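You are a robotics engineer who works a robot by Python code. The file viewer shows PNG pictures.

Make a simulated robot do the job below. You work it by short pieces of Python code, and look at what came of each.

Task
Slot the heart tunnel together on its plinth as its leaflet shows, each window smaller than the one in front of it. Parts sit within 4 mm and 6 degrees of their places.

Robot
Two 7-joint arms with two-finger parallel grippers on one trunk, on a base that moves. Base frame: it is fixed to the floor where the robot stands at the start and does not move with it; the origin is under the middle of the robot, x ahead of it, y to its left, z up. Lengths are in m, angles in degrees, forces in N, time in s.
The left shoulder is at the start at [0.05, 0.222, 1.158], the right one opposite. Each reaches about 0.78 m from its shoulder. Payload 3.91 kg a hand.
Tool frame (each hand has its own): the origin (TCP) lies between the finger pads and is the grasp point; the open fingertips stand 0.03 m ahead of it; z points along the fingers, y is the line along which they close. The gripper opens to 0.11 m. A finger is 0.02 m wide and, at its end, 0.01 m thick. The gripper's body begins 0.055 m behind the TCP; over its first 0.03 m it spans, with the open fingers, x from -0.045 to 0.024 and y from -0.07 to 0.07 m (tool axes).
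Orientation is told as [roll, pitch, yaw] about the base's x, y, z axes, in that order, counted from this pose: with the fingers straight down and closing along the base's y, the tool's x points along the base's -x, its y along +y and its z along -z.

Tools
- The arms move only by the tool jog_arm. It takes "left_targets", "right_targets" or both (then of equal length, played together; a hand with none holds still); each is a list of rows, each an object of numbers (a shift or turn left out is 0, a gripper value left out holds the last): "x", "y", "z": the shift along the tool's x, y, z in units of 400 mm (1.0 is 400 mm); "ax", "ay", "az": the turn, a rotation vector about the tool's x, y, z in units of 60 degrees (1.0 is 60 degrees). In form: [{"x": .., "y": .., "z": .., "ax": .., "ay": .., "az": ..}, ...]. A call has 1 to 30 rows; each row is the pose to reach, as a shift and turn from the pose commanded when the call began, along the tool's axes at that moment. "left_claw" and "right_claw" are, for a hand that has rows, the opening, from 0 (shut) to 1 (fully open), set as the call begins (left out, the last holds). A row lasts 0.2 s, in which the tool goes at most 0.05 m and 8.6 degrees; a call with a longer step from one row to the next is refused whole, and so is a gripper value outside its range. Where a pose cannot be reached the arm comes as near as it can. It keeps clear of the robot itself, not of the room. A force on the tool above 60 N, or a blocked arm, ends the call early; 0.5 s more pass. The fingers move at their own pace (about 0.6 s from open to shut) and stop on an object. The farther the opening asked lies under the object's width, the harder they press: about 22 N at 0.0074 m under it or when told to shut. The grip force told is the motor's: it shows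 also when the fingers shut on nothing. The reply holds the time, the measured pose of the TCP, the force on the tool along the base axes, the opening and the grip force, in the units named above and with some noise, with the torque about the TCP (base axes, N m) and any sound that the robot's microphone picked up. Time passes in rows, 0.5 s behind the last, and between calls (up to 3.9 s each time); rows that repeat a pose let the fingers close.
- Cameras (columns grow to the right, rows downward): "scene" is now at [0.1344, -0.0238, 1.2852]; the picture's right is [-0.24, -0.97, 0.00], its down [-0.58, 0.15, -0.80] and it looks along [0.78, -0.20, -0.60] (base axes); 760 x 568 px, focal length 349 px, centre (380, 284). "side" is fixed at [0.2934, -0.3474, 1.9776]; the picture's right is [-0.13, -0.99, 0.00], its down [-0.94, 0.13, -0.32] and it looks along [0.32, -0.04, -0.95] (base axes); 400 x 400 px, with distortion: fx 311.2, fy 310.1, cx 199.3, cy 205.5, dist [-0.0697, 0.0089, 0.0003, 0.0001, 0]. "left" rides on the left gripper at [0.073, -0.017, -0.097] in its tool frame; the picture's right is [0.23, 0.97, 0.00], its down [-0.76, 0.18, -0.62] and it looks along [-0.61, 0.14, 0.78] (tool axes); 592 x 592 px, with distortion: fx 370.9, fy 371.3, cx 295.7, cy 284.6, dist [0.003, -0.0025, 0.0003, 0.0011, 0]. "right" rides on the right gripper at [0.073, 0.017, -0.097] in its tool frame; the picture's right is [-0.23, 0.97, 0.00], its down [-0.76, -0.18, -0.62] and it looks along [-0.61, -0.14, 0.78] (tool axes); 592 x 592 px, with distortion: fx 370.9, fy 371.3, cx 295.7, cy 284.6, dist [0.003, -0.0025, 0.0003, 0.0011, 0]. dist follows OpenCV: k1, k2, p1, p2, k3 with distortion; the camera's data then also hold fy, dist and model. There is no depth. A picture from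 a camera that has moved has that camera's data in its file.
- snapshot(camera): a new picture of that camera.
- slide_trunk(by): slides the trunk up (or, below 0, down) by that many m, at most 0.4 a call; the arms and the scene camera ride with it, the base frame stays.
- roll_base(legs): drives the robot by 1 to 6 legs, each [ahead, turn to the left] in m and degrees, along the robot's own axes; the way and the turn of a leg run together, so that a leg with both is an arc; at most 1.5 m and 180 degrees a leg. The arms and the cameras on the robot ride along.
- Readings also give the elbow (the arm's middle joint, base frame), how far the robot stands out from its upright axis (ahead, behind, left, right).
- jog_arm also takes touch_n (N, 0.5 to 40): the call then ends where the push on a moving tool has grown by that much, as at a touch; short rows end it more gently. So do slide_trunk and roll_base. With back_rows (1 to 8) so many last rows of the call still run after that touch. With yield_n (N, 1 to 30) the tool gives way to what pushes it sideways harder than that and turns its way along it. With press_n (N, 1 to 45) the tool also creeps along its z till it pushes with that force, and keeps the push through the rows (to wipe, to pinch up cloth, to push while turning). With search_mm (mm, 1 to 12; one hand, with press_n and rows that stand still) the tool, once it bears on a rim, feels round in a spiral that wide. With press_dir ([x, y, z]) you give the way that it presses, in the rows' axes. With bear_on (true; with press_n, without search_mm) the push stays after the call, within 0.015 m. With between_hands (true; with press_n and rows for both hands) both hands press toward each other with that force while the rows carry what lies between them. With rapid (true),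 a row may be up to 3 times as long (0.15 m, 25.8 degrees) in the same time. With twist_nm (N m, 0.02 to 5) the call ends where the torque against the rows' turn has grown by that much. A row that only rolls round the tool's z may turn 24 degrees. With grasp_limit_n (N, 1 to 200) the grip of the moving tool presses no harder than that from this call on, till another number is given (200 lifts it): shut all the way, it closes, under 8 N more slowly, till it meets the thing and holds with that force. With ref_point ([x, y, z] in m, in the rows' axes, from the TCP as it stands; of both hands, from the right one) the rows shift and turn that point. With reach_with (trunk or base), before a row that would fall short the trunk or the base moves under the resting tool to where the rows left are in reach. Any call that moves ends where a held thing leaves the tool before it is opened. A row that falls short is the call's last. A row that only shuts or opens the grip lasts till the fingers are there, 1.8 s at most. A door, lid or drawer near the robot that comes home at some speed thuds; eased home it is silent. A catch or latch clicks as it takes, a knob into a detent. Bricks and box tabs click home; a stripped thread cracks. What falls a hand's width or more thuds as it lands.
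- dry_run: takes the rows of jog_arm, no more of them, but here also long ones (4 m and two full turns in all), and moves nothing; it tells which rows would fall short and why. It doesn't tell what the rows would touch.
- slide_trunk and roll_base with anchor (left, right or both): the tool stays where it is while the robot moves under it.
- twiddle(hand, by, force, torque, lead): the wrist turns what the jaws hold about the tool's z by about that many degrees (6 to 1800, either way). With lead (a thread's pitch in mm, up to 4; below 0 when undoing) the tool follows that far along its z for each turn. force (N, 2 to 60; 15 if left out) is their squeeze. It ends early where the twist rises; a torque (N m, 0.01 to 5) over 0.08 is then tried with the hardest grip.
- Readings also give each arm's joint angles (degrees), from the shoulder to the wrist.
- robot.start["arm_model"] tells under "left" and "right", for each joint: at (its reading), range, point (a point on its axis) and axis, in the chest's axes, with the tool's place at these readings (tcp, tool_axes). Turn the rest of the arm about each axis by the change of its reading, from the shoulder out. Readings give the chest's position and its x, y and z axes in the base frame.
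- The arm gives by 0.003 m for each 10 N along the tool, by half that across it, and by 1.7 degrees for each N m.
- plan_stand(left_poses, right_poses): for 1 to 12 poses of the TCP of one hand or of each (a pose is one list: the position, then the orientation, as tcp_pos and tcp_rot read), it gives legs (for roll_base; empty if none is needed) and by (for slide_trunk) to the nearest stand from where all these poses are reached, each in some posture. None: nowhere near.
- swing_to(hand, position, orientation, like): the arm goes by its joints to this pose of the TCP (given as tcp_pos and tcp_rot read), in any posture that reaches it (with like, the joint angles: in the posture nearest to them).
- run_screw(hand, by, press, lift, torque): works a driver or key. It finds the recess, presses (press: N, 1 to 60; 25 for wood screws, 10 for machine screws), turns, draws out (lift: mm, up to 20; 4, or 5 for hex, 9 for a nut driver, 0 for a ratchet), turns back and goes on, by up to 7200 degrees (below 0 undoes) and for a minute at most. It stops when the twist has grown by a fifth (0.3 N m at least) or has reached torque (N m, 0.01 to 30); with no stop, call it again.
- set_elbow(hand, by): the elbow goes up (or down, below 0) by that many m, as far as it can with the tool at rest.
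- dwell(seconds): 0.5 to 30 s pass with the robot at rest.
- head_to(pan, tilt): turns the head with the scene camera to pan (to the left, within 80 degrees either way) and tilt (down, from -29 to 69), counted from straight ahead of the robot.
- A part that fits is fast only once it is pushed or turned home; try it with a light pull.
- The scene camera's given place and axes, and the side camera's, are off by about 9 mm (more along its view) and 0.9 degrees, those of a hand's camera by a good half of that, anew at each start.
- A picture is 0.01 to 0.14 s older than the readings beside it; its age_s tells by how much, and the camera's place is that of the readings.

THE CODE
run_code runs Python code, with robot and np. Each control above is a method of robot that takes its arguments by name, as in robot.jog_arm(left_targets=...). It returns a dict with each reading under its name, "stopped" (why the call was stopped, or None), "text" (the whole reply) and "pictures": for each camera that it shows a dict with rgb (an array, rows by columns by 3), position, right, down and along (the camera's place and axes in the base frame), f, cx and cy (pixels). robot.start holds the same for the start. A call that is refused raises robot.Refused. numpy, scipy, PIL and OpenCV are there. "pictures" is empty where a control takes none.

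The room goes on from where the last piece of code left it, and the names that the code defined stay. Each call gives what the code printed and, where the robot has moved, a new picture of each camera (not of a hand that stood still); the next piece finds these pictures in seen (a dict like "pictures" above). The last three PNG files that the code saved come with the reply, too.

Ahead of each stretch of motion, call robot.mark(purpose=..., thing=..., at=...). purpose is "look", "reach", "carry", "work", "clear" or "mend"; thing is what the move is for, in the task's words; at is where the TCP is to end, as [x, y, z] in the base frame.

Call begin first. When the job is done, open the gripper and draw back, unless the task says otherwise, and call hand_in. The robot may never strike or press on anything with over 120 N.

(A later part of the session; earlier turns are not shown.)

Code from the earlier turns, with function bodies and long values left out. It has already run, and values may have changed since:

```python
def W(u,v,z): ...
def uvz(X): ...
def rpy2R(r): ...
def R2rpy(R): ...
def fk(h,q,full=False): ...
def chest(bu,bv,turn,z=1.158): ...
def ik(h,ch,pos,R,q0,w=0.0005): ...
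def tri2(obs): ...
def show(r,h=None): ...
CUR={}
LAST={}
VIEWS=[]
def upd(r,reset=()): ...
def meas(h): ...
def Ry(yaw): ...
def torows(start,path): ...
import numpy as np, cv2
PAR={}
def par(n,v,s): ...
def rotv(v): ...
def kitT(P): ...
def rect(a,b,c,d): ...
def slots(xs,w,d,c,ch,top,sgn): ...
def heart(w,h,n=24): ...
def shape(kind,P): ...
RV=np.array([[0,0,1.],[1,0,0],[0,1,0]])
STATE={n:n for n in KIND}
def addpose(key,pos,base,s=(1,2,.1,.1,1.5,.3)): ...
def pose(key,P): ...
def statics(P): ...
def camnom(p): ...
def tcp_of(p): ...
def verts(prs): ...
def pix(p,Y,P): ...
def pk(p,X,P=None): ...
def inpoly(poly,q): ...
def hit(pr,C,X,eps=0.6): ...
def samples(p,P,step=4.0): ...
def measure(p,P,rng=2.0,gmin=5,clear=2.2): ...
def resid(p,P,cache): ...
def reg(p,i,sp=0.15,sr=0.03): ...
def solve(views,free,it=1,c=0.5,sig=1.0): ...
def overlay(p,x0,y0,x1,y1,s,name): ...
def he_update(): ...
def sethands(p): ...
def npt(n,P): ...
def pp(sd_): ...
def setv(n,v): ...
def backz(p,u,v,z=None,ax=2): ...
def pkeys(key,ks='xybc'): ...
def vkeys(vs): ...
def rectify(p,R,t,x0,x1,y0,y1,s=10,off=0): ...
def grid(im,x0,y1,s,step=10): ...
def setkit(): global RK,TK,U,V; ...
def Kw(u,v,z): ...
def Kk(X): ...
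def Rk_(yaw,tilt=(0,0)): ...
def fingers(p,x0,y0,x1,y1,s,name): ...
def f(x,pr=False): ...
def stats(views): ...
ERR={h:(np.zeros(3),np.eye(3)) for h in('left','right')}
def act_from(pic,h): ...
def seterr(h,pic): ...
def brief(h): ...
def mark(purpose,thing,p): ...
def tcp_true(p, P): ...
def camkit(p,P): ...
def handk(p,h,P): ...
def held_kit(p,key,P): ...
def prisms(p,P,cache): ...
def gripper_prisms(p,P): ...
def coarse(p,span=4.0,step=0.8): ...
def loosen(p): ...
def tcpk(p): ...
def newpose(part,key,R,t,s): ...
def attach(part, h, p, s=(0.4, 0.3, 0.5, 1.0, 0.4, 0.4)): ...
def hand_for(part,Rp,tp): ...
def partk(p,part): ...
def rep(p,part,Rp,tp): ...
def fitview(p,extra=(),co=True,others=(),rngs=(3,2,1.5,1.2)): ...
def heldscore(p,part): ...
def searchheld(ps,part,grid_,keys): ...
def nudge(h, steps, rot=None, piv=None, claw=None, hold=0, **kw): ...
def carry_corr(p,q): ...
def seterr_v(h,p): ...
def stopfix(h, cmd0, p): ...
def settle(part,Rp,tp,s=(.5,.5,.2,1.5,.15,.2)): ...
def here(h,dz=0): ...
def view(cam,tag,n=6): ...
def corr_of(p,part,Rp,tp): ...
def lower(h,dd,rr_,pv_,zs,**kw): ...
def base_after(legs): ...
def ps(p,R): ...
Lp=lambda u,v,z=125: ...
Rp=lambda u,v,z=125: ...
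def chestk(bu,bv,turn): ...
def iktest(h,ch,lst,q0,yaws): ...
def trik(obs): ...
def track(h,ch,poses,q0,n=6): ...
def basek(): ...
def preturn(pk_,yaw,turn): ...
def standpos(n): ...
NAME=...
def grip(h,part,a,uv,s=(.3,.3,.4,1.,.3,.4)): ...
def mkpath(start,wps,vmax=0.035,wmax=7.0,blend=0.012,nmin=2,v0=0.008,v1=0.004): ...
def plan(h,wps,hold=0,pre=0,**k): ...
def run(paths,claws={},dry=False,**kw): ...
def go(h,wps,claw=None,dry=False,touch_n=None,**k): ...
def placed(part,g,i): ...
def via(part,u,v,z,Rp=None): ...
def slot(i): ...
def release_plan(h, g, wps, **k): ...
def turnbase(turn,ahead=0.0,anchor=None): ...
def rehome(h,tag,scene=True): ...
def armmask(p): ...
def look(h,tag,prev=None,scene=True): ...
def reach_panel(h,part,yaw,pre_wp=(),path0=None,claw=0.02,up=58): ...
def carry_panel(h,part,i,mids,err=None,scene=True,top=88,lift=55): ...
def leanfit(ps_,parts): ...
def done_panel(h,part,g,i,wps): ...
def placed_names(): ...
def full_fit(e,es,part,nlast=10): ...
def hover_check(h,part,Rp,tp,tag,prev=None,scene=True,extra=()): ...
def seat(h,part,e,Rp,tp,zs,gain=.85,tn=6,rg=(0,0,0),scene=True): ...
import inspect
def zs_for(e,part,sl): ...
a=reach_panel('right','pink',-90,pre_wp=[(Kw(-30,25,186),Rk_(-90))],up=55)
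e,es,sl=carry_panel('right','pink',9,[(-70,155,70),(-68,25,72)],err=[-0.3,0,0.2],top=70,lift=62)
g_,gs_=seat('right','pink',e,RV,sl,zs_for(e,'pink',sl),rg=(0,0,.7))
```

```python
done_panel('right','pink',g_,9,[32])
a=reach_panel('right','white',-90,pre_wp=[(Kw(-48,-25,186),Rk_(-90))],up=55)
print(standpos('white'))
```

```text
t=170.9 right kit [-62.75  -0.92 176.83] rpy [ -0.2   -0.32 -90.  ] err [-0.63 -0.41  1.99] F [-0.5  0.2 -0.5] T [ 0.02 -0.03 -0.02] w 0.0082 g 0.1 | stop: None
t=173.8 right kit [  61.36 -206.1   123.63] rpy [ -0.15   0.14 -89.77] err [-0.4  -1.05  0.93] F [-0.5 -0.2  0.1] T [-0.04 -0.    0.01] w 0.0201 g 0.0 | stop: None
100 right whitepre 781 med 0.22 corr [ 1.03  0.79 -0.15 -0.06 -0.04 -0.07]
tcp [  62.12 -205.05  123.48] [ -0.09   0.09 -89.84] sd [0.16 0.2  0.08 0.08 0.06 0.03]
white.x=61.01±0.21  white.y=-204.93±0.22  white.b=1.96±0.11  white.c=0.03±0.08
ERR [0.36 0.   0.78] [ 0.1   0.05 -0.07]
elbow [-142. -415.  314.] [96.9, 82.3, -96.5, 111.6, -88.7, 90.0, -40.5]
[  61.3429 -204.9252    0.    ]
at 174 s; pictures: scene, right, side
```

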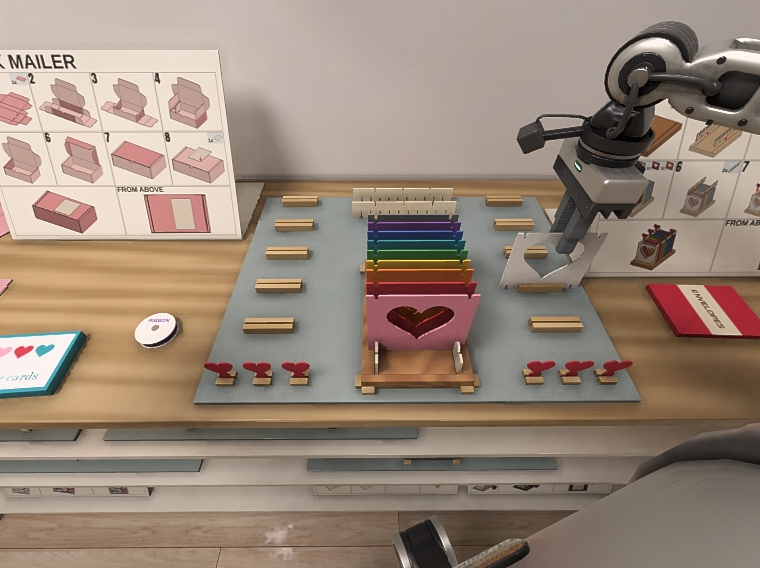

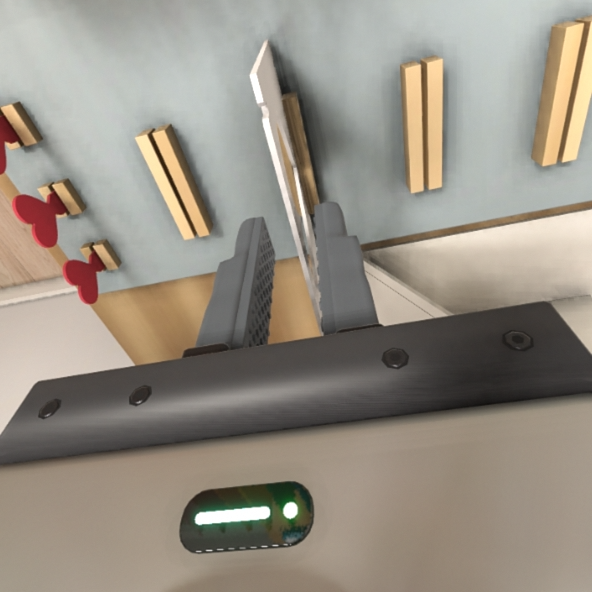

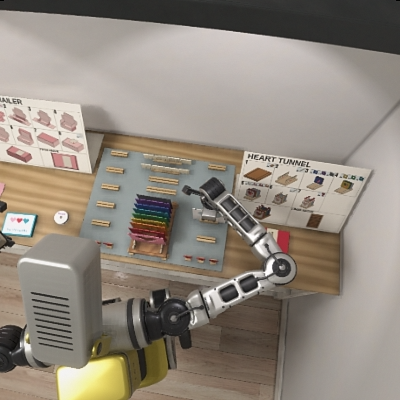

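```python
a2,key=grip('right','white',a,standpos('white'))
e,es,sl=carry_panel('right','white',10,[(30,-150,152),(slot(10)[0]-8,0,156)],err=[-0.3,-0.1,0.2],top=88,lift=55)
```

```text
centre by [-0.78  0.12  0.  ]
t=174.7 right kit [  59.47 -205.11  123.72] rpy [ -0.12   0.14 -89.93] err [-1.51 -0.18  1.02] F [ 0.4 -0.4 -0.5] T [0.01 0.01 0.  ] w 0.0014 g 22.3 | stop: None
101 right whitegrip 638 med 0.33 corr [ 1.81 -0.35 -0.43 -0.09  0.03  0.06]
tcp [  61.3  -204.92  123.29] [ -0.13   0.04 -89.87] sd [0.15 0.21 0.08 0.09 0.05 0.03]
101 right whitegrip 718 med 0.25 corr [ 1.71 -0.32 -0.39 -0.1   0.01  0.08]
tcp [  61.2  -204.92  123.32] [ -0.1    0.05 -89.85] sd [0.16 0.21 0.08 0.09 0.06 0.03]
white_101@right.x=-0.21±0.20  white_101@right.y=-0.15±0.19  white_101@right.z=123.27±0.39  white_101@right.a=0.03±0.10  white_101@right.b=-0.08±0.13  white_101@right.c=0.04±0.14
ERR [0.22 0.01 0.62] [ 0.05  0.06 -0.09]
20 every row is in reach
t=179.0 right kit [-80.03   1.74 174.35] rpy [ -0.24   0.06 -89.82] err [0.35 1.75 1.28] F [ 0.1 -0.8  0.5] T [0. 0. 0.] w 0.0014 g 21.8 | stop: None
lean {'blue': -0.05, 'teal': -0.35, 'green': -0.5, 'yellow': -0.5, 'orange': 1.3, 'red': -0.2, 'pink': -0.2}
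102 right whitehov 1455 med 0.15 corr [-0.02 -0.93 -0.03  0.05 -0.3  -0.07]
103 scene whitehov 1024 med 0.18 corr [-0.13  0.05 -0.05 -0.02 -0.04  0.01]
tcp [-79.78   0.84 174.32] [  0.04   0.19 -89.89]
white_101@right.x=-0.14±0.18  white_101@right.y=-0.13±0.10  white_101@right.z=123.13±0.34  white_101@right.a=0.01±0.07  white_101@right.b=-0.11±0.13  white_101@right.c=0.06±0.12
placed {'blue': [45.13, -0.11, 20.02, -0.03], 'teal': [27.72, 0.19, 20.04, -0.38], 'green': [9.72, 0.28, 20.05, -0.42], 'yellow': [-8.53, 0.22, 20.04, -0.27], 'orange': [-26.8, 0.12, 20.03, 1.4], 'red': [-44.68, -0.13, 20.02, 0.03], 'pink': [-62.64, -0.29, 20.03, -0.15]}
ERR [0.59 0.86 1.25] [ 0.12  0.05 -0.02]
slot [-80.7217  -0.0335  20.027 ]
white whitehov origin-target [ 0.9   1.15 31.16] rot [ 0.05 -0.03  0.05]
at 179 s; pictures: scene, right, side
```

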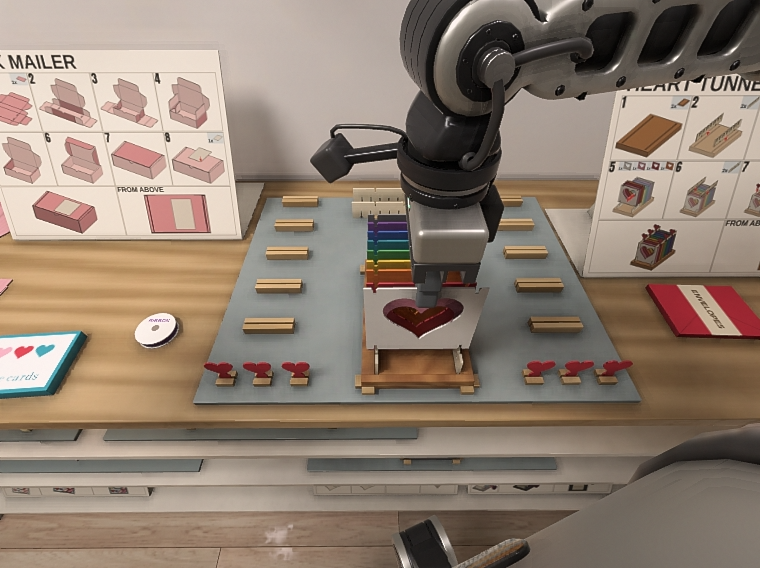

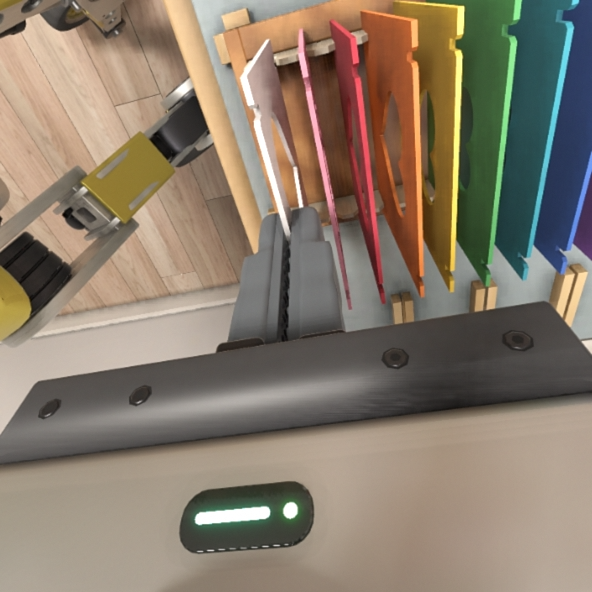

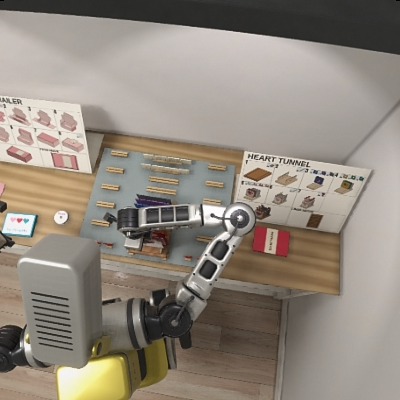

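```python
g_,gs_=seat('right','white',e,RV,sl,zs_for(e,'white',sl),gain=.8)
```

```text
t=181.8 right kit [-82.93  -0.37 143.47] rpy [ -0.2    0.12 -89.89] err [0.59 0.86 1.25] F [-0.6 -0.4  0.9] T [0.02 0.01 0.01] w 0.0014 g 22.1 | stop: stopped in row 10 (right hand): the force on the tool changed by as much as was asked; the commanded pose now lies on the row's line, as far along as the tool got
    ["stopped in row 10 (right hand): the force on the tool changed by as much as was asked; the commanded pose now lies on the row's line, as far along as the tool got"]
lean {'teal': -0.35, 'green': -0.35, 'yellow': -0.8, 'orange': 0.1, 'red': 0.1, 'pink': -1.55}
104 right whitein 1280 med 0.15 corr [ 1.79 -0.67 -0.28  0.02 -0.15 -0.04]
105 scene whitein 973 med 0.18 corr [-0.1   0.04 -0.05 -0.02 -0.04  0.  ]
tcp [-81.02  -0.51 143.19] [ -0.06   0.18 -89.93]
white_101@right.x=-0.19±0.18  white_101@right.y=-0.15±0.11  white_101@right.z=123.14±0.31  white_101@right.a=0.01±0.07  white_101@right.b=-0.13±0.13  white_101@right.c=0.10±0.13
placed {'teal': [27.72, -0.09, 20.03, -0.4], 'green': [9.69, 0.03, 20.05, -0.42], 'yellow': [-8.56, 0.09, 20.04, -0.86], 'orange': [-26.83, 0.05, 20.0, -0.13], 'red': [-44.71, -0.04, 20.02, -0.19], 'pink': [-62.65, -0.21, 20.04, -1.77]}
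white whitein origin-target [-0.59 -0.29  0.03] rot [ 0.01  0.08 -0.03]
at 182 s; pictures: scene, right, side
```

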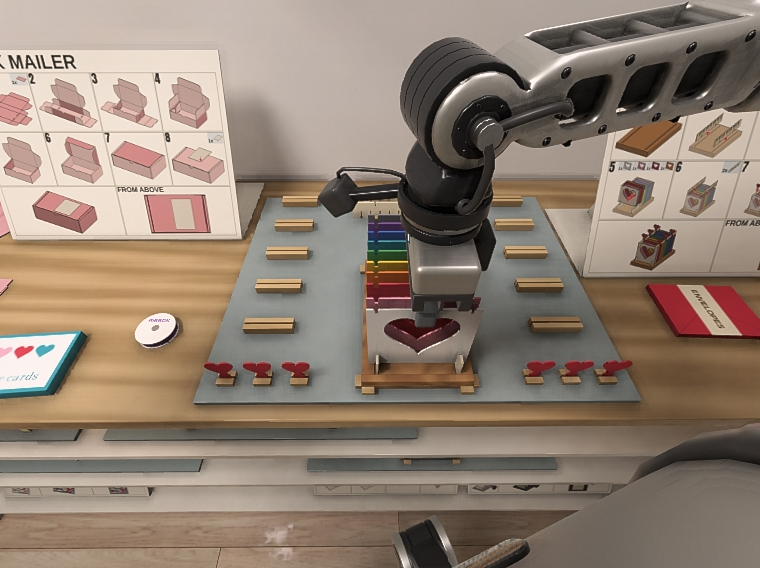

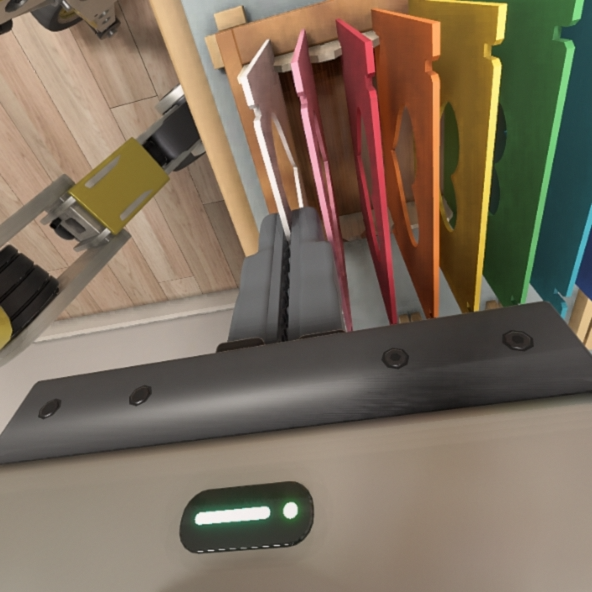

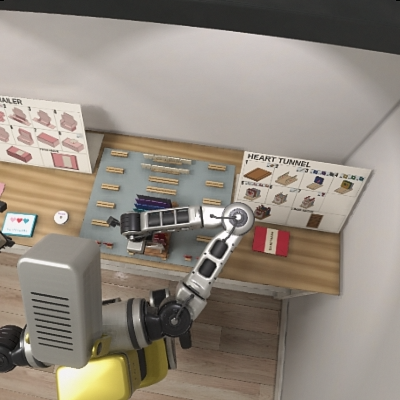

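```python
done_panel('right','white',g_,10,[50])
print({k:round(v,2) for k,v in PAR.items() if k.startswith('c3') or k.startswith('c4')})
print(pose('c3',PAR),RV)
mark('reach',NAME['c3'],Kw(245,0,57))
turnbase(17)
r=robot.head_to(pan=-37,tilt=48);upd(r)
p,q=look('right','turn37');full_fit(p,q,None)
R,t=tcp_true(p,PAR);CUR['right']=(t/1000,R);ERR['right']=(np.zeros(3),np.eye(3))
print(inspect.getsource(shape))
```

```text
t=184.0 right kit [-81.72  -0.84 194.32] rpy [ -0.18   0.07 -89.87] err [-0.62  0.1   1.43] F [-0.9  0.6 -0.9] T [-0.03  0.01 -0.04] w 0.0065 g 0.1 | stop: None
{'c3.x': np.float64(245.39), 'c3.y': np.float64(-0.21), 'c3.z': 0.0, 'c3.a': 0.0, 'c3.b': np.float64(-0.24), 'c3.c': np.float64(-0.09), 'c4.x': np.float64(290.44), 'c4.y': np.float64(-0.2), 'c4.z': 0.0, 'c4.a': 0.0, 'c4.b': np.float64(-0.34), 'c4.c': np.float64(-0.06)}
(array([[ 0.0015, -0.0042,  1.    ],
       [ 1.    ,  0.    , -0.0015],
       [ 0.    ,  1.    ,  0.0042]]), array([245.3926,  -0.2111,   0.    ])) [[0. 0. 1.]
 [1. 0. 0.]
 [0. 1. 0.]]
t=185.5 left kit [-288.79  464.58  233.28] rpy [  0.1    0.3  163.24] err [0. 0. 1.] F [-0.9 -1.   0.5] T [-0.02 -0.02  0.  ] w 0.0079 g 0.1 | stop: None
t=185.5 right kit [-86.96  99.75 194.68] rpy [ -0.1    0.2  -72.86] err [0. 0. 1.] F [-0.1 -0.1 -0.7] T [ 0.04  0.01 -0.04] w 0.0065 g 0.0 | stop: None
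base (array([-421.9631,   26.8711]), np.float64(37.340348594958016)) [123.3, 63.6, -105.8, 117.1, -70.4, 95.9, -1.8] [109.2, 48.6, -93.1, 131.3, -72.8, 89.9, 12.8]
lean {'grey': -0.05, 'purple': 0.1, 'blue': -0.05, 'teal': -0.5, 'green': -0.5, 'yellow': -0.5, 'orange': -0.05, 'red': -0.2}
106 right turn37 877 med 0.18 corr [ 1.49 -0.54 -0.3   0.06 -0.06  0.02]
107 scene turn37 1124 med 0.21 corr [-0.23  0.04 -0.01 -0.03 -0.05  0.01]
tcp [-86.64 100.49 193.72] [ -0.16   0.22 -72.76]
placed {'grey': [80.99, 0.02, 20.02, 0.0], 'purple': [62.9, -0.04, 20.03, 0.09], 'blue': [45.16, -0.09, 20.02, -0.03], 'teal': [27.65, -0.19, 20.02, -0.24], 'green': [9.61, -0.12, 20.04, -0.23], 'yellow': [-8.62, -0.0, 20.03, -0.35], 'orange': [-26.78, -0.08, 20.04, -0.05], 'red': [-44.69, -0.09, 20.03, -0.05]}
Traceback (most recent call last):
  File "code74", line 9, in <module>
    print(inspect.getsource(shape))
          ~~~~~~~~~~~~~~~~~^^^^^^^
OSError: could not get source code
at 187 s; pictures: scene, right, left, side
```

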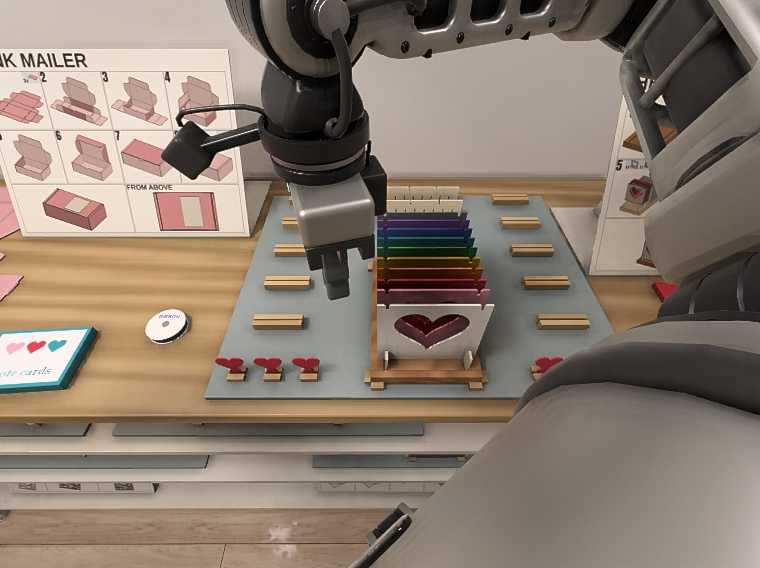

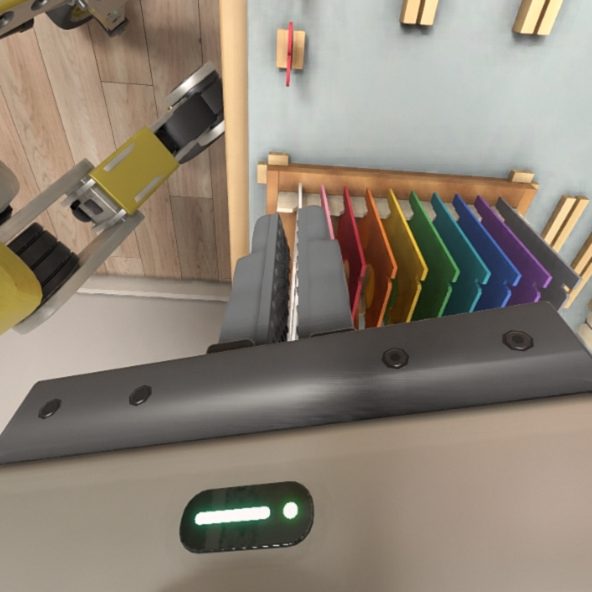

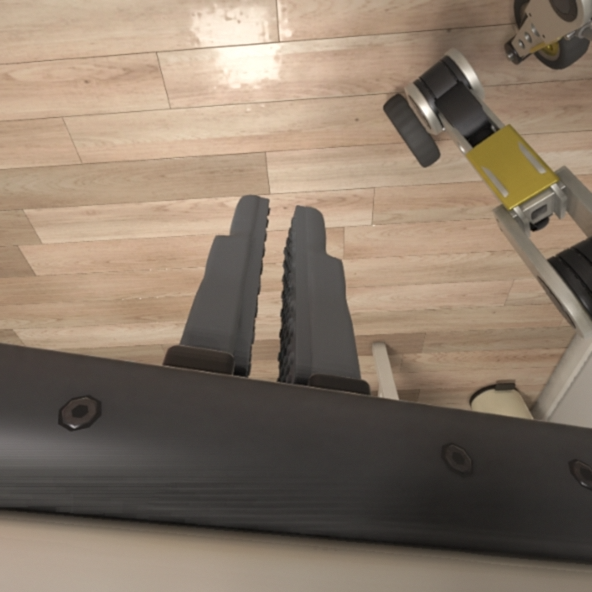

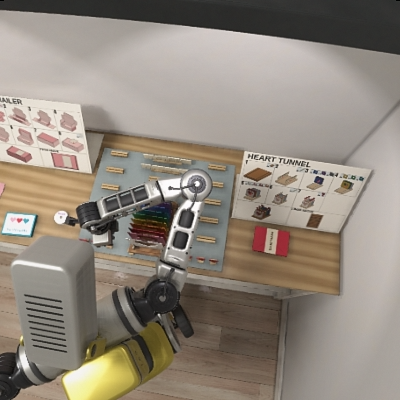

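```python
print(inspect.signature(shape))
try:
    s=shape('c3',PAR);print(s)
except Exception as ex: print(ex)
print({k:round(float(v),2) for k,v in PAR.items() if '.' not in k})
overlay(p,230,130,592,340,3,'a.png')
```

```text
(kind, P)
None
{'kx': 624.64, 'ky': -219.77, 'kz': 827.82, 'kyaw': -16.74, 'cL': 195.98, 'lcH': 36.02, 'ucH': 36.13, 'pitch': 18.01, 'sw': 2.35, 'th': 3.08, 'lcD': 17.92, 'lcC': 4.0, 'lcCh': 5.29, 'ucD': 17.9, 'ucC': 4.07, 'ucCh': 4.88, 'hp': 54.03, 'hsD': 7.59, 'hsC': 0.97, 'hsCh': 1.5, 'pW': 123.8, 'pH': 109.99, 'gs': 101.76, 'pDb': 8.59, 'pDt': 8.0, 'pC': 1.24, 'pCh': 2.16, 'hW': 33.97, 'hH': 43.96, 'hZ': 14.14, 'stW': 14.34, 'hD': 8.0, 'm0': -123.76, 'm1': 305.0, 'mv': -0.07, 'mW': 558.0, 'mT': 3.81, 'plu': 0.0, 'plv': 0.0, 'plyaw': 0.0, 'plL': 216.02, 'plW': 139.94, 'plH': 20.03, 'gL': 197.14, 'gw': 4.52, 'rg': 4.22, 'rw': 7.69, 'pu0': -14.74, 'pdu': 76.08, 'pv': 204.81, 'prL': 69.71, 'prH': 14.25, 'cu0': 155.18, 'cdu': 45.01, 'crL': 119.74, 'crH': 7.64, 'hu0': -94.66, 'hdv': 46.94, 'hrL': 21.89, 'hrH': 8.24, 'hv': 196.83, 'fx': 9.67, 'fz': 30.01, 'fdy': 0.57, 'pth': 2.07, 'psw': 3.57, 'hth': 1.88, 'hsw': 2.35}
at 187 s; pictures: a.png
```

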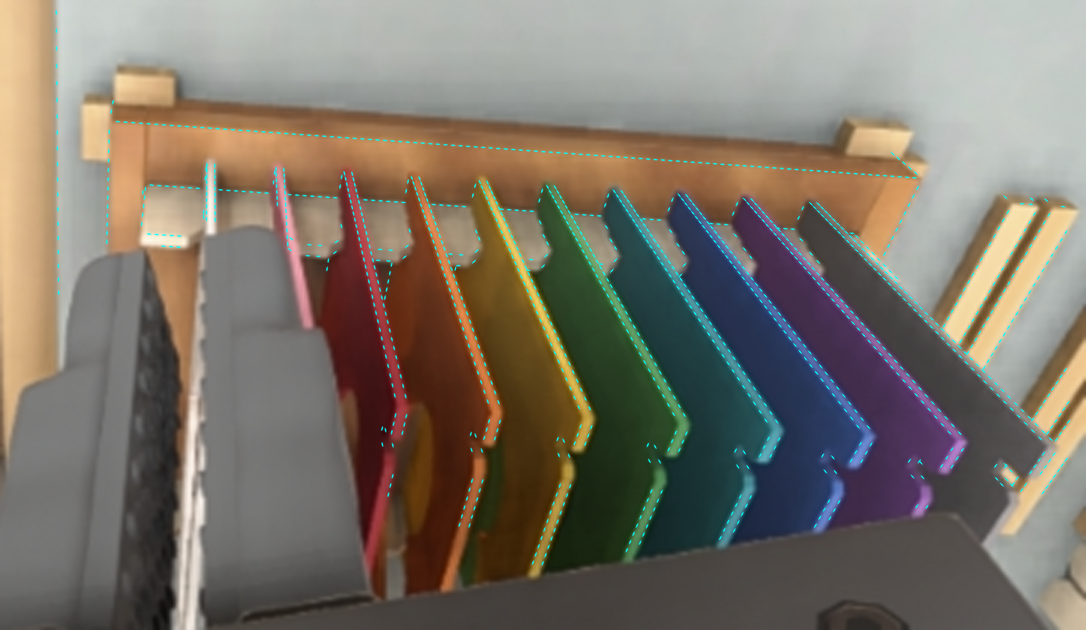

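```python
from PIL import Image,ImageDraw
tiles=[]
for vid,n in [(104,'yellow'),(104,'orange'),(102,'green'),(102,'yellow'),(92,'teal'),(92,'green'),(98,'yellow'),(98,'green')]:
    v=VIEWS[vid];k=v['state'][n];R_,t_=pose(k,PAR)
    # lean as fitted in that view
    b={'104yellow':-.86,'104orange':-.13}.get(str(vid)+n,-.3)
    Rr=rotv([0,b,0])@RV
    im=rectify(v,Rr,t_,41,65,94,114,s=14,off=-1.03);im=Image.fromarray(im);d=ImageDraw.Draw(im)
    for y in(110,104,102,100):
        yy=(114-y)*14;d.line([(0,yy),(25,yy)],fill=(255,255,255));d.line([(70,yy),(90,yy)],fill=(255,255,255));d.text((27,yy-6),str(y))
    for x in(50.88-1.8,50.88+1.8): d.line([((x-41)*14,0),((x-41)*14,30)],fill=(255,255,255));d.line([((x-41)*14,250),((x-41)*14,280)],fill=(255,255,255))
    tiles.append(np.array(im))
Image.fromarray(np.vstack([np.hstack(tiles[:4]),np.hstack(tiles[4:])])).save('a.png')
```

```text
at 187 s; pictures: a.png
```

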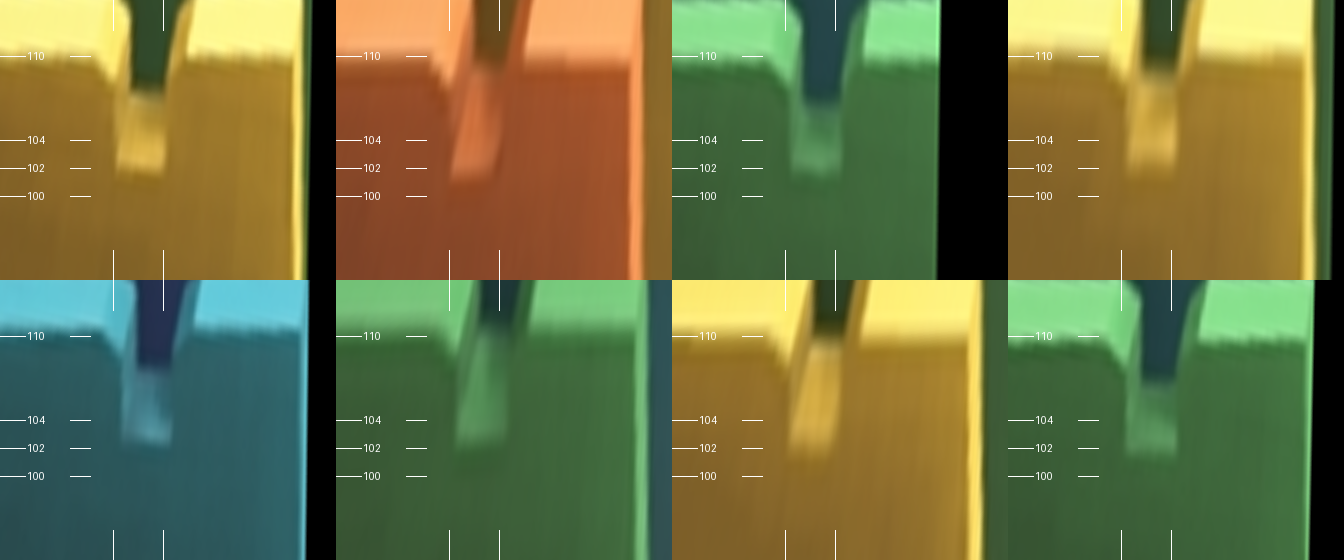

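```python
RUC=rotv([0,0,90])@RV
ZC=57.3
def reach_comb(h,part,pre_wp):
    tg=np.array([PAR[part+'.x'],PAR[part+'.y'],ZC]);mark('reach',NAME[part],Kw(*tg))
    path=plan(h,list(pre_wp)+[(Kw(*(tg+[0,0,45])),Rk_(-90)),(Kw(*tg),Rk_(-90))],v1=.002,blend=.012)
    t=robot.dry_run(**{h+'_targets':torows(CUR[h],path)})['text'];assert t.startswith('every row'),t
    run({h:path},{h:0.018})
    a,_=look(h,part+'pre',scene=False);fitview(a,pkeys(part));seterr_v(h,a);print('elbow',Kk(LAST[h+'_elbow']).round(0),LAST[h+'_joint angles'])
    return a
print(NAME['c3'])
a=reach_comb('right','c3',[(Kw(135,40,188),Rk_(-86))])
```

```text
first upper comb
t=190.2 right kit [244.92  -0.02  57.52] rpy [ -0.05  -0.11 -89.96] err [-0.47  0.19  0.22] F [ 0.4 -0.3  0.2] T [ 0.03  0.01 -0.01] w 0.0173 g 0.0 | stop: None
108 right c3pre 1186 med 0.15 corr [ 0.63  0.37 -0.34  0.08  0.05  0.03]
tcp [245.41   0.51  57.18] [ -0.11  -0.05 -89.92] sd [0.06 0.08 0.11 0.07 0.06 0.03]
c3.x=245.08±0.14  c3.y=-0.12±0.15  c3.b=0.41±0.22  c3.c=-0.04±0.07
ERR [ 0.02  0.72 -0.12] [-0.05  0.11  0.08]
elbow [  42. -199.  303.] [88.1, 57.3, -99.8, 68.0, -86.6, 79.2, -42.1]
at 190 s; pictures: scene, right, side
```

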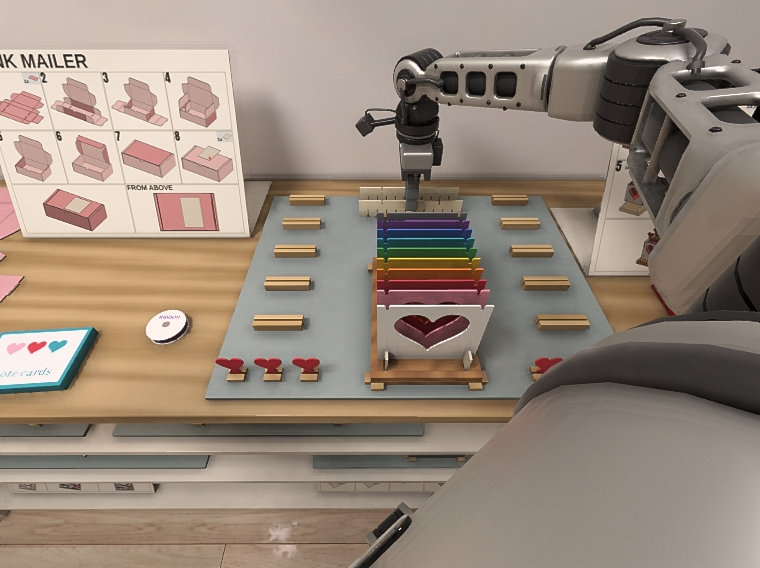

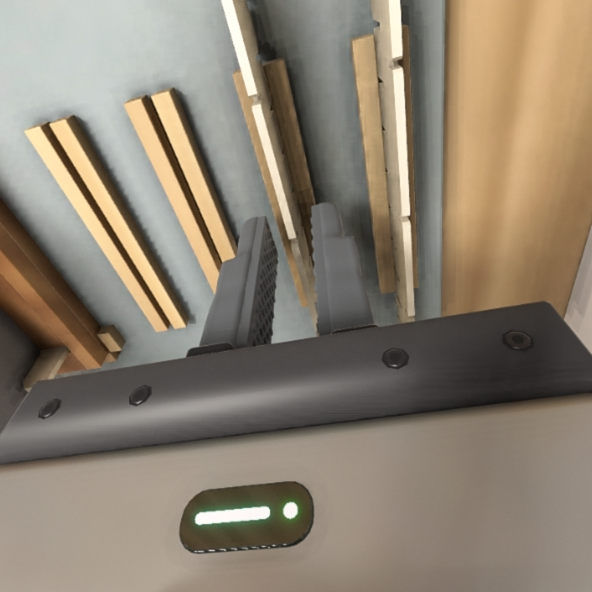

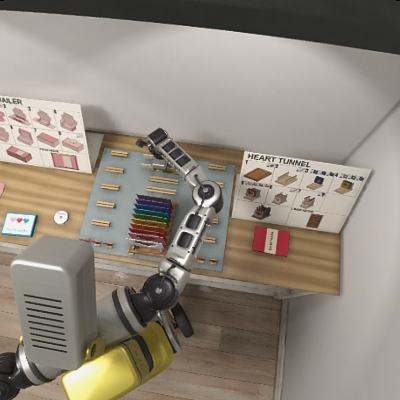

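```python
a2,key=grip('right','c3',a,np.array([PAR['c3.x']+.15,PAR['c3.y']]))
def comb_target(side):
    ps_=[pose(STATE[n],PAR) for n in placed_names()]
    N=np.array([R_@np.array([side*PAR['gs']/2,102,0])+t_ for R_,t_ in ps_]);return N
def carry_comb(h,part,side):
    N=comb_target(side);tp=np.array([(slot(5)[0]+slot(6)[0])/2,N[:,1].mean(),104.0]);mark('carry',NAME[part],via(part,*tp,Rp=RUC)[0])
    u0=PAR[part+'.x'];ERR[h]=(ERR[h][0]*.3,ERR[h][1])
    wp=[here(h,32),via(part,u0-35,side*8,150,Rp=rotv([0,0,22])@RV),via(part,tp[0]+4,tp[1],166,Rp=RUC),via(part,tp[0],tp[1],134.5,Rp=RUC)]
    path=plan(h,wp,v0=.0015,v1=.002,blend=.012);t=robot.dry_run(**{h+'_targets':torows(CUR[h],path)})['text'];print(len(path),t)
    assert t.startswith('every row') and len(path)<=30,t
    run({h:path});return tp
tp=carry_comb('right','c3',1)
e,es=look('right','c3hov');full_fit(e,es,'c3');seterr_v('right',e);print(tp);rep(e,'c3',RUC,tp)
```

```text
centre by [-0.19 -0.63  0.  ]
t=191.2 right kit [244.49  -1.26  58.27] rpy [ -0.01  -0.08 -89.82] err [-0.71 -0.43  0.97] F [ 0.7 -0.1  1.4] T [-0.    0.01 -0.01] w 0.0028 g 21.9 | stop: None
109 right c3grip 1029 med 0.17 corr [ 1.11  0.56 -0.58  0.07  0.09 -0.09]
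tcp [245.39  -0.41  57.69] [ -0.12  -0.04 -89.91] sd [0.06 0.09 0.11 0.07 0.06 0.03]
109 right c3grip 1137 med 0.14 corr [ 1.1   0.56 -0.57  0.07  0.08 -0.09]
tcp [245.38  -0.41  57.7 ] [ -0.11  -0.04 -89.91] sd [0.06 0.09 0.11 0.07 0.06 0.03]
c3_109@right.x=0.25±0.22  c3_109@right.y=-0.02±0.15  c3_109@right.z=57.64±0.39  c3_109@right.a=-0.10±0.20  c3_109@right.b=0.07±0.26  c3_109@right.c=0.05±0.09
ERR [0.17 0.43 0.4 ] [-0.04  0.11  0.09]
21 every row is in reach
t=195.9 right kit [ -1.55  47.97 191.99] rpy [-0.09  0.07 -0.03] err [-1.75 -2.79 -0.03] F [ 0.4 -0.6  0.1] T [ 0.02 -0.    0.02] w 0.0028 g 22.5 | stop: None
lean {'purple': 0.1, 'blue': -0.05, 'teal': -0.35, 'green': -0.2, 'yellow': -0.2, 'orange': -0.2, 'red': -0.05, 'pink': 1.45, 'white': -0.05}
110 right c3hov 2088 med 0.15 corr [ 1.22  1.64  0.07 -0.05 -0.21 -0.05]
111 scene c3hov 1347 med 0.16 corr [-0.37  0.08 -0.16 -0.04 -0.07  0.01]
tcp [ -0.86  49.9  192.07] [-0.09 -0.14 -0.07]
c3_109@right.x=0.14±0.22  c3_109@right.y=0.01±0.10  c3_109@right.z=57.58±0.38  c3_109@right.a=-0.20±0.14  c3_109@right.b=0.09±0.26  c3_109@right.c=0.04±0.09
placed {'purple': [62.84, -0.13, 20.02, 0.27], 'blue': [45.12, -0.1, 20.03, 0.12], 'teal': [27.72, -0.01, 20.04, -0.23], 'green': [9.72, 0.01, 20.04, -0.24], 'yellow': [-8.54, 0.12, 20.06, -0.32], 'orange': [-26.67, -0.04, 20.03, -0.12], 'red': [-44.64, 0.05, 20.04, -0.07], 'pink': [-62.89, -0.34, 20.05, 1.61], 'white': [-81.03, -0.37, 20.03, -0.03]}
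ERR [-1.06 -0.86  0.04] [-0.03  0.08 -0.03]
[  0.1082  50.7693 104.    ]
c3 c3hov origin-target [-0.97 -0.94 30.49] rot [ 0.11 -0.01 -0.12]
at 196 s; pictures: scene, right, side
```

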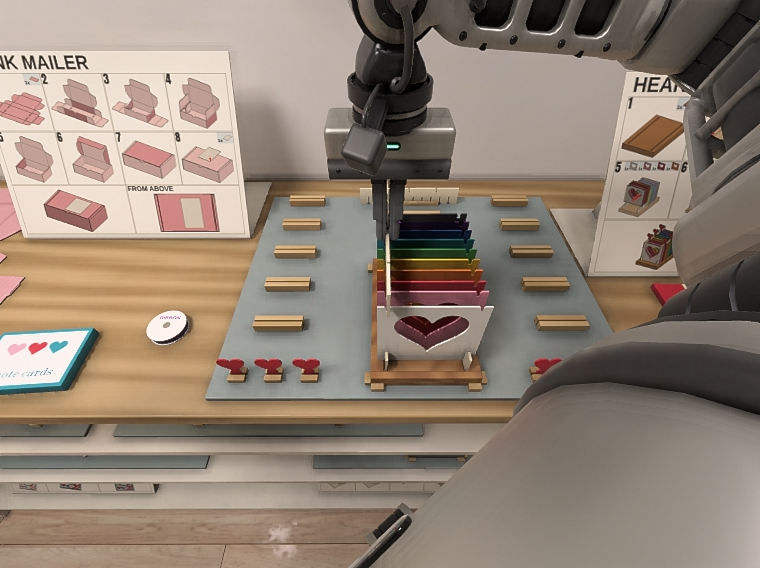

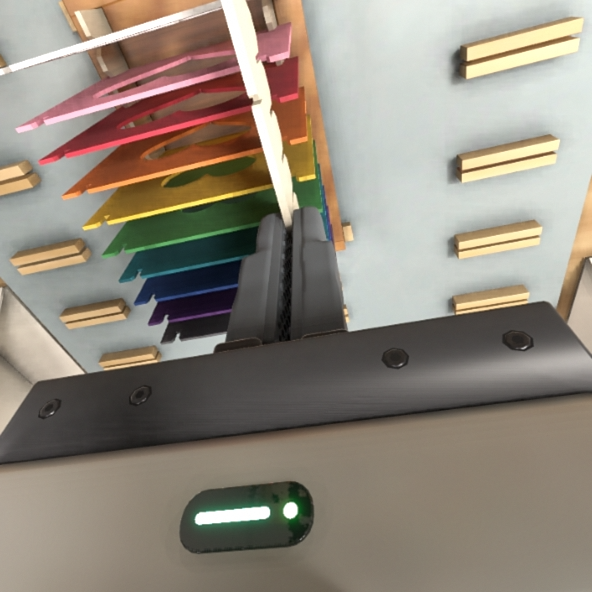

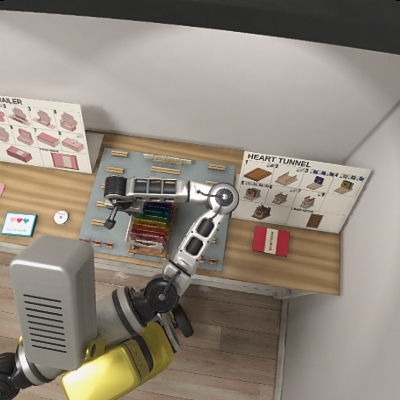

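```python
def notch_report(e,part,side):
    R_,t_=partk(e,part);N=comb_target(side);L=(N-t_)@R_
    s=np.sign(R_[0,0]);xs=np.array([(5.5-i)*PAR['pitch'] for i in range(1,11)])
    print(placed_names());print('du',(L[:,0]*s-xs).round(2));print('dv',(L[:,2]*np.sign(R_[1,2])).round(2));print('h ',L[:,1].round(2))
notch_report(e,'c3',1)
overlay(e,120,0,400,280,4,'a.png');overlay(es,340,170,520,390,5,'b.png')
```

```text
['grey', 'purple', 'blue', 'teal', 'green', 'yellow', 'orange', 'red', 'pink', 'white']
du [0.83 1.15 1.16 1.16 1.14 0.71 0.93 1.04 3.8  0.77]
dv [1.24 1.06 1.05 1.08 1.05 1.14 0.97 0.97 0.59 0.48]
h  [-12.49 -12.5  -12.48 -12.46 -12.46 -12.44 -12.47 -12.44 -12.49 -12.45]
at 196 s; pictures: a.png, b.png
```

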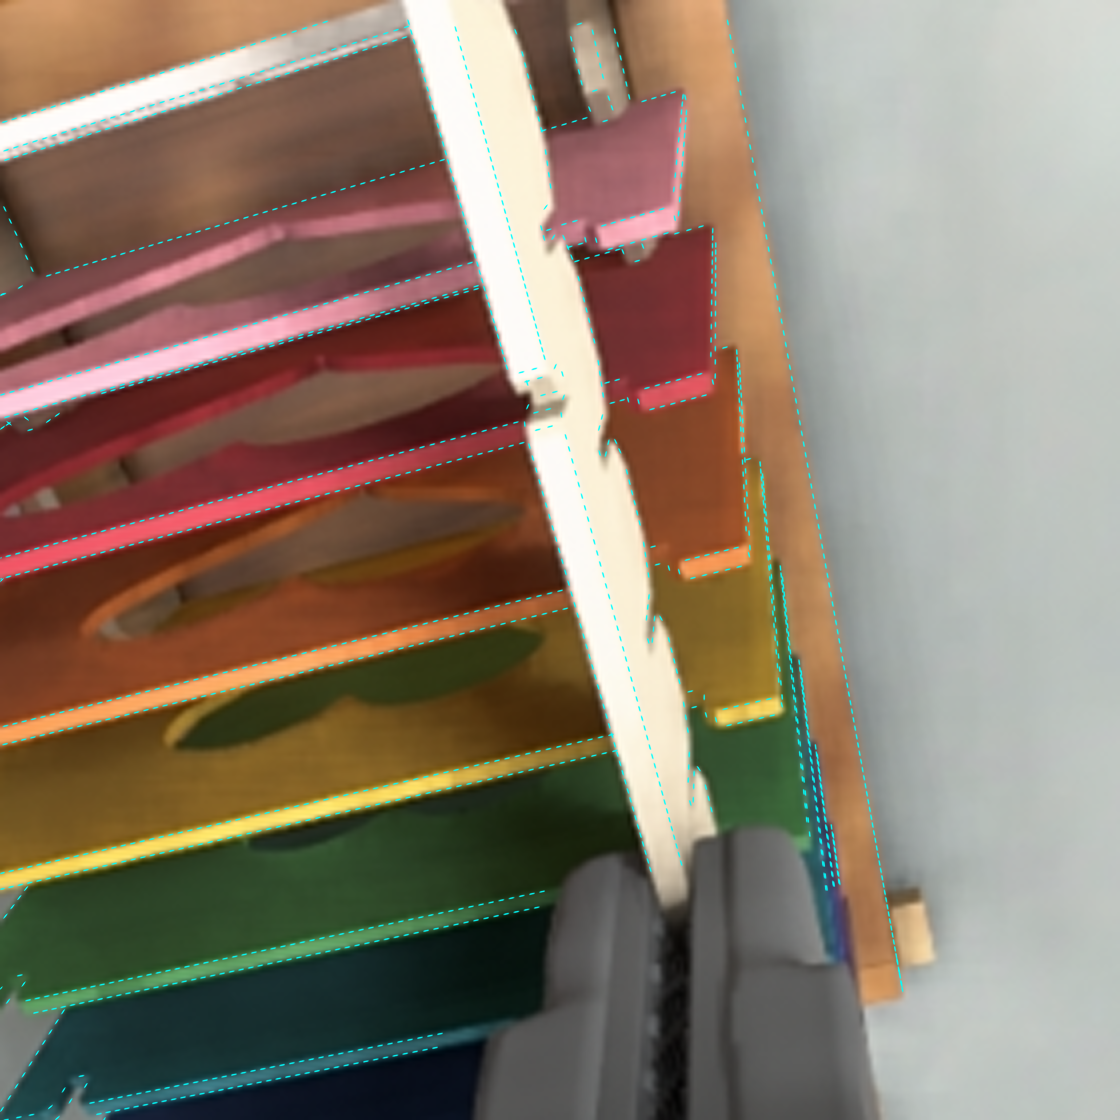

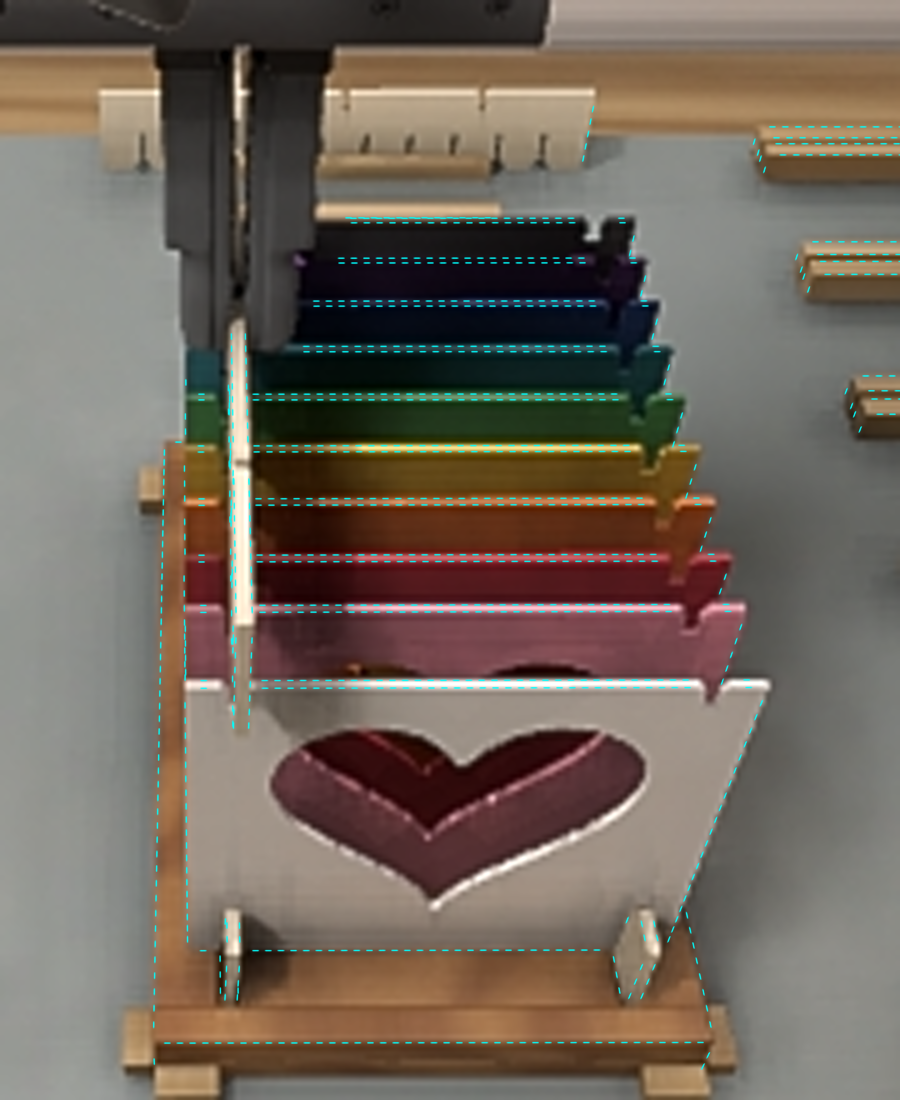

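```python
h='right'
dd,rr_,pv_=corr_of(e,'c3',RUC,tp+[0.5,0,0])
r,cmd=lower(h,dd*.9,rr_*np.array([0,0,.8]),pv_,[0.8,2.5,5.5,9,12,15,18,21,24,27,29.3,31,32.3],touch_n=6)
g_,gs_=look(h,'c3in',e);full_fit(g_,gs_,'c3');rep(g_,'c3',RUC,tp)
if r['stopped']: stopfix(h,cmd,g_)
notch_report(g_,'c3',1)
```

```text
t=198.7 right kit [  0.3   51.27 160.8 ] rpy [ 0.01 -0.11 -0.07] err [-1.22 -0.34  1.07] F [ 0.9 -0.8  5.2] T [-0.02  0.1   0.01] w 0.0028 g 22.2 | stop: None
lean {'blue': 0.25, 'teal': -0.2, 'green': -0.35, 'yellow': -0.35, 'orange': -0.05, 'red': -0.2, 'pink': 0.1, 'white': 0.25}
112 right c3in 1968 med 0.14 corr [-0.58 -0.07  1.19 -0.07 -0.18  0.06]
113 scene c3in 1200 med 0.18 corr [-0.56 -0.02 -0.09 -0.02 -0.07  0.01]
tcp [ -0.23  51.04 161.99] [-0.   -0.3  -0.01]
c3_109@right.x=0.22±0.23  c3_109@right.y=-0.02±0.12  c3_109@right.z=57.55±0.38  c3_109@right.a=-0.10±0.16  c3_109@right.b=0.12±0.26  c3_109@right.c=0.05±0.09
placed {'blue': [45.12, -0.13, 20.03, 0.44], 'teal': [27.73, -0.02, 20.04, 0.05], 'green': [9.74, 0.12, 20.05, 0.01], 'yellow': [-8.53, 0.18, 20.07, 0.12], 'orange': [-26.71, 0.16, 20.05, 0.27], 'red': [-44.72, 0.26, 20.02, 0.19], 'pink': [-62.76, 0.13, 20.04, 0.34], 'white': [-80.96, 0.17, 20.04, 0.43]}
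c3 c3in origin-target [-0.26  0.25  0.44] rot [ 0.1  -0.14 -0.06]
['grey', 'purple', 'blue', 'teal', 'green', 'yellow', 'orange', 'red', 'pink', 'white']
du [0.16 0.48 1.07 0.99 0.96 0.86 0.9  0.77 0.95 0.9 ]
dv [ 0.02 -0.15 -0.19 -0.1   0.01  0.09  0.06  0.09 -0.    0.01]
h  [17.37 17.41 17.47 17.53 17.59 17.64 17.65 17.69 17.73 17.78]
at 199 s; pictures: scene, right, side
```

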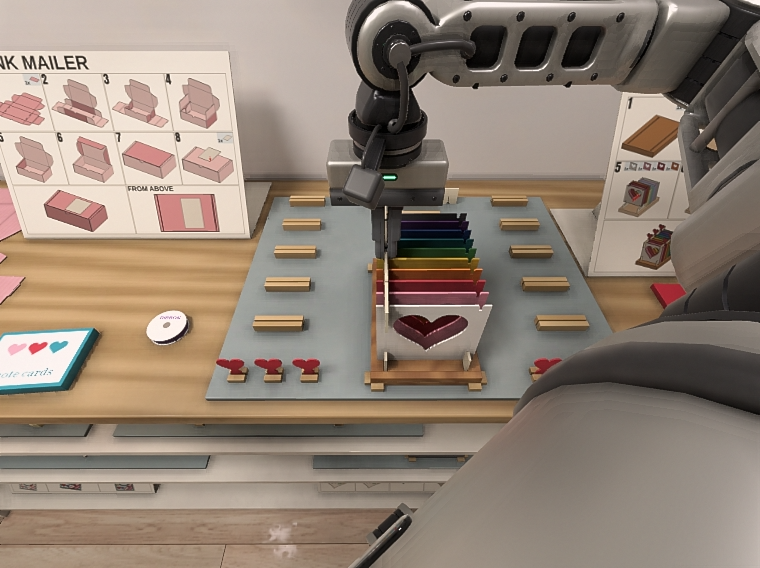

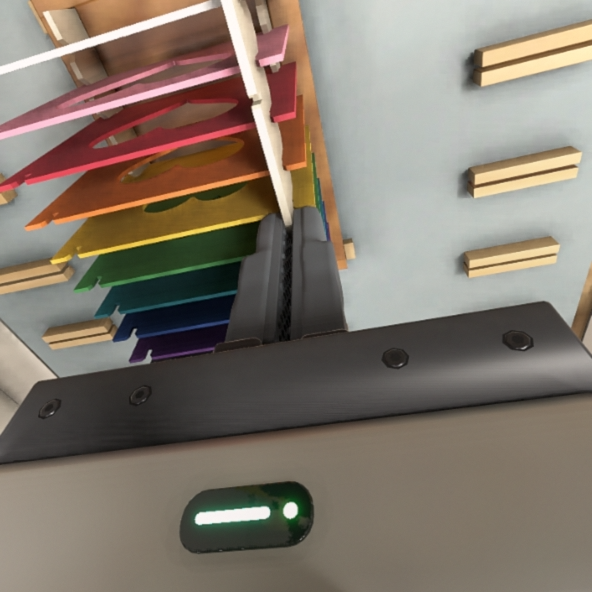

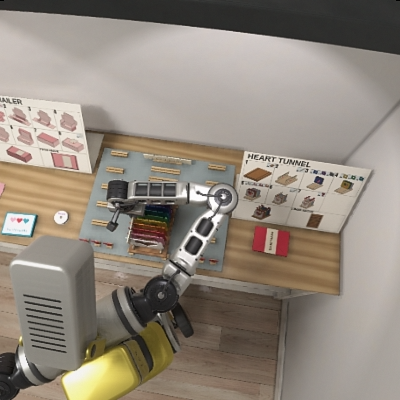

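```python
kc3=settle('c3',RUC,tp+[0.2,0.2,0.1],(1.5,.5,.3,1.,.15,.2))
path=release_plan('right',g_,[26]);mark('clear',NAME['c3'],path[-1][0]);run({'right':path},{'right':0.016})
a=reach_comb('right','c4',[(Kw(150,28,196),Rk_(-55))])
```

```text
t=200.2 right kit [  1.45  52.58 186.67] rpy [ 0.03 -0.09  0.08] err [-0.07  0.97 -0.82] F [-0.9  1.2  1.5] T [-0.05 -0.05 -0.03] w 0.0155 g 0.1 | stop: None
t=204.1 right kit [291.29   1.65  57.91] rpy [ -0.11  -0.17 -90.12] err [-0.21  0.98  0.91] F [-0.6 -0.1 -0.1] T [-0.02  0.    0.01] w 0.0179 g 0.0 | stop: None
114 right c4pre 910 med 0.10 corr [ 0.72 -0.1  -0.39  0.05 -0.02  0.15]
tcp [292.01   1.76  57.52] [ -0.1   -0.12 -89.98] sd [0.07 0.15 0.26 0.1  0.09 0.06]
c4.x=290.23±0.15  c4.y=-0.06±0.18  c4.b=0.23±0.23  c4.c=-0.01±0.07
ERR [0.51 1.09 0.52] [-0.14  0.18 -0.01]
elbow [  49. -151.  301.] [89.0, 47.8, -103.7, 46.8, -80.5, 79.2, -54.2]
at 204 s; pictures: scene, right, side
```

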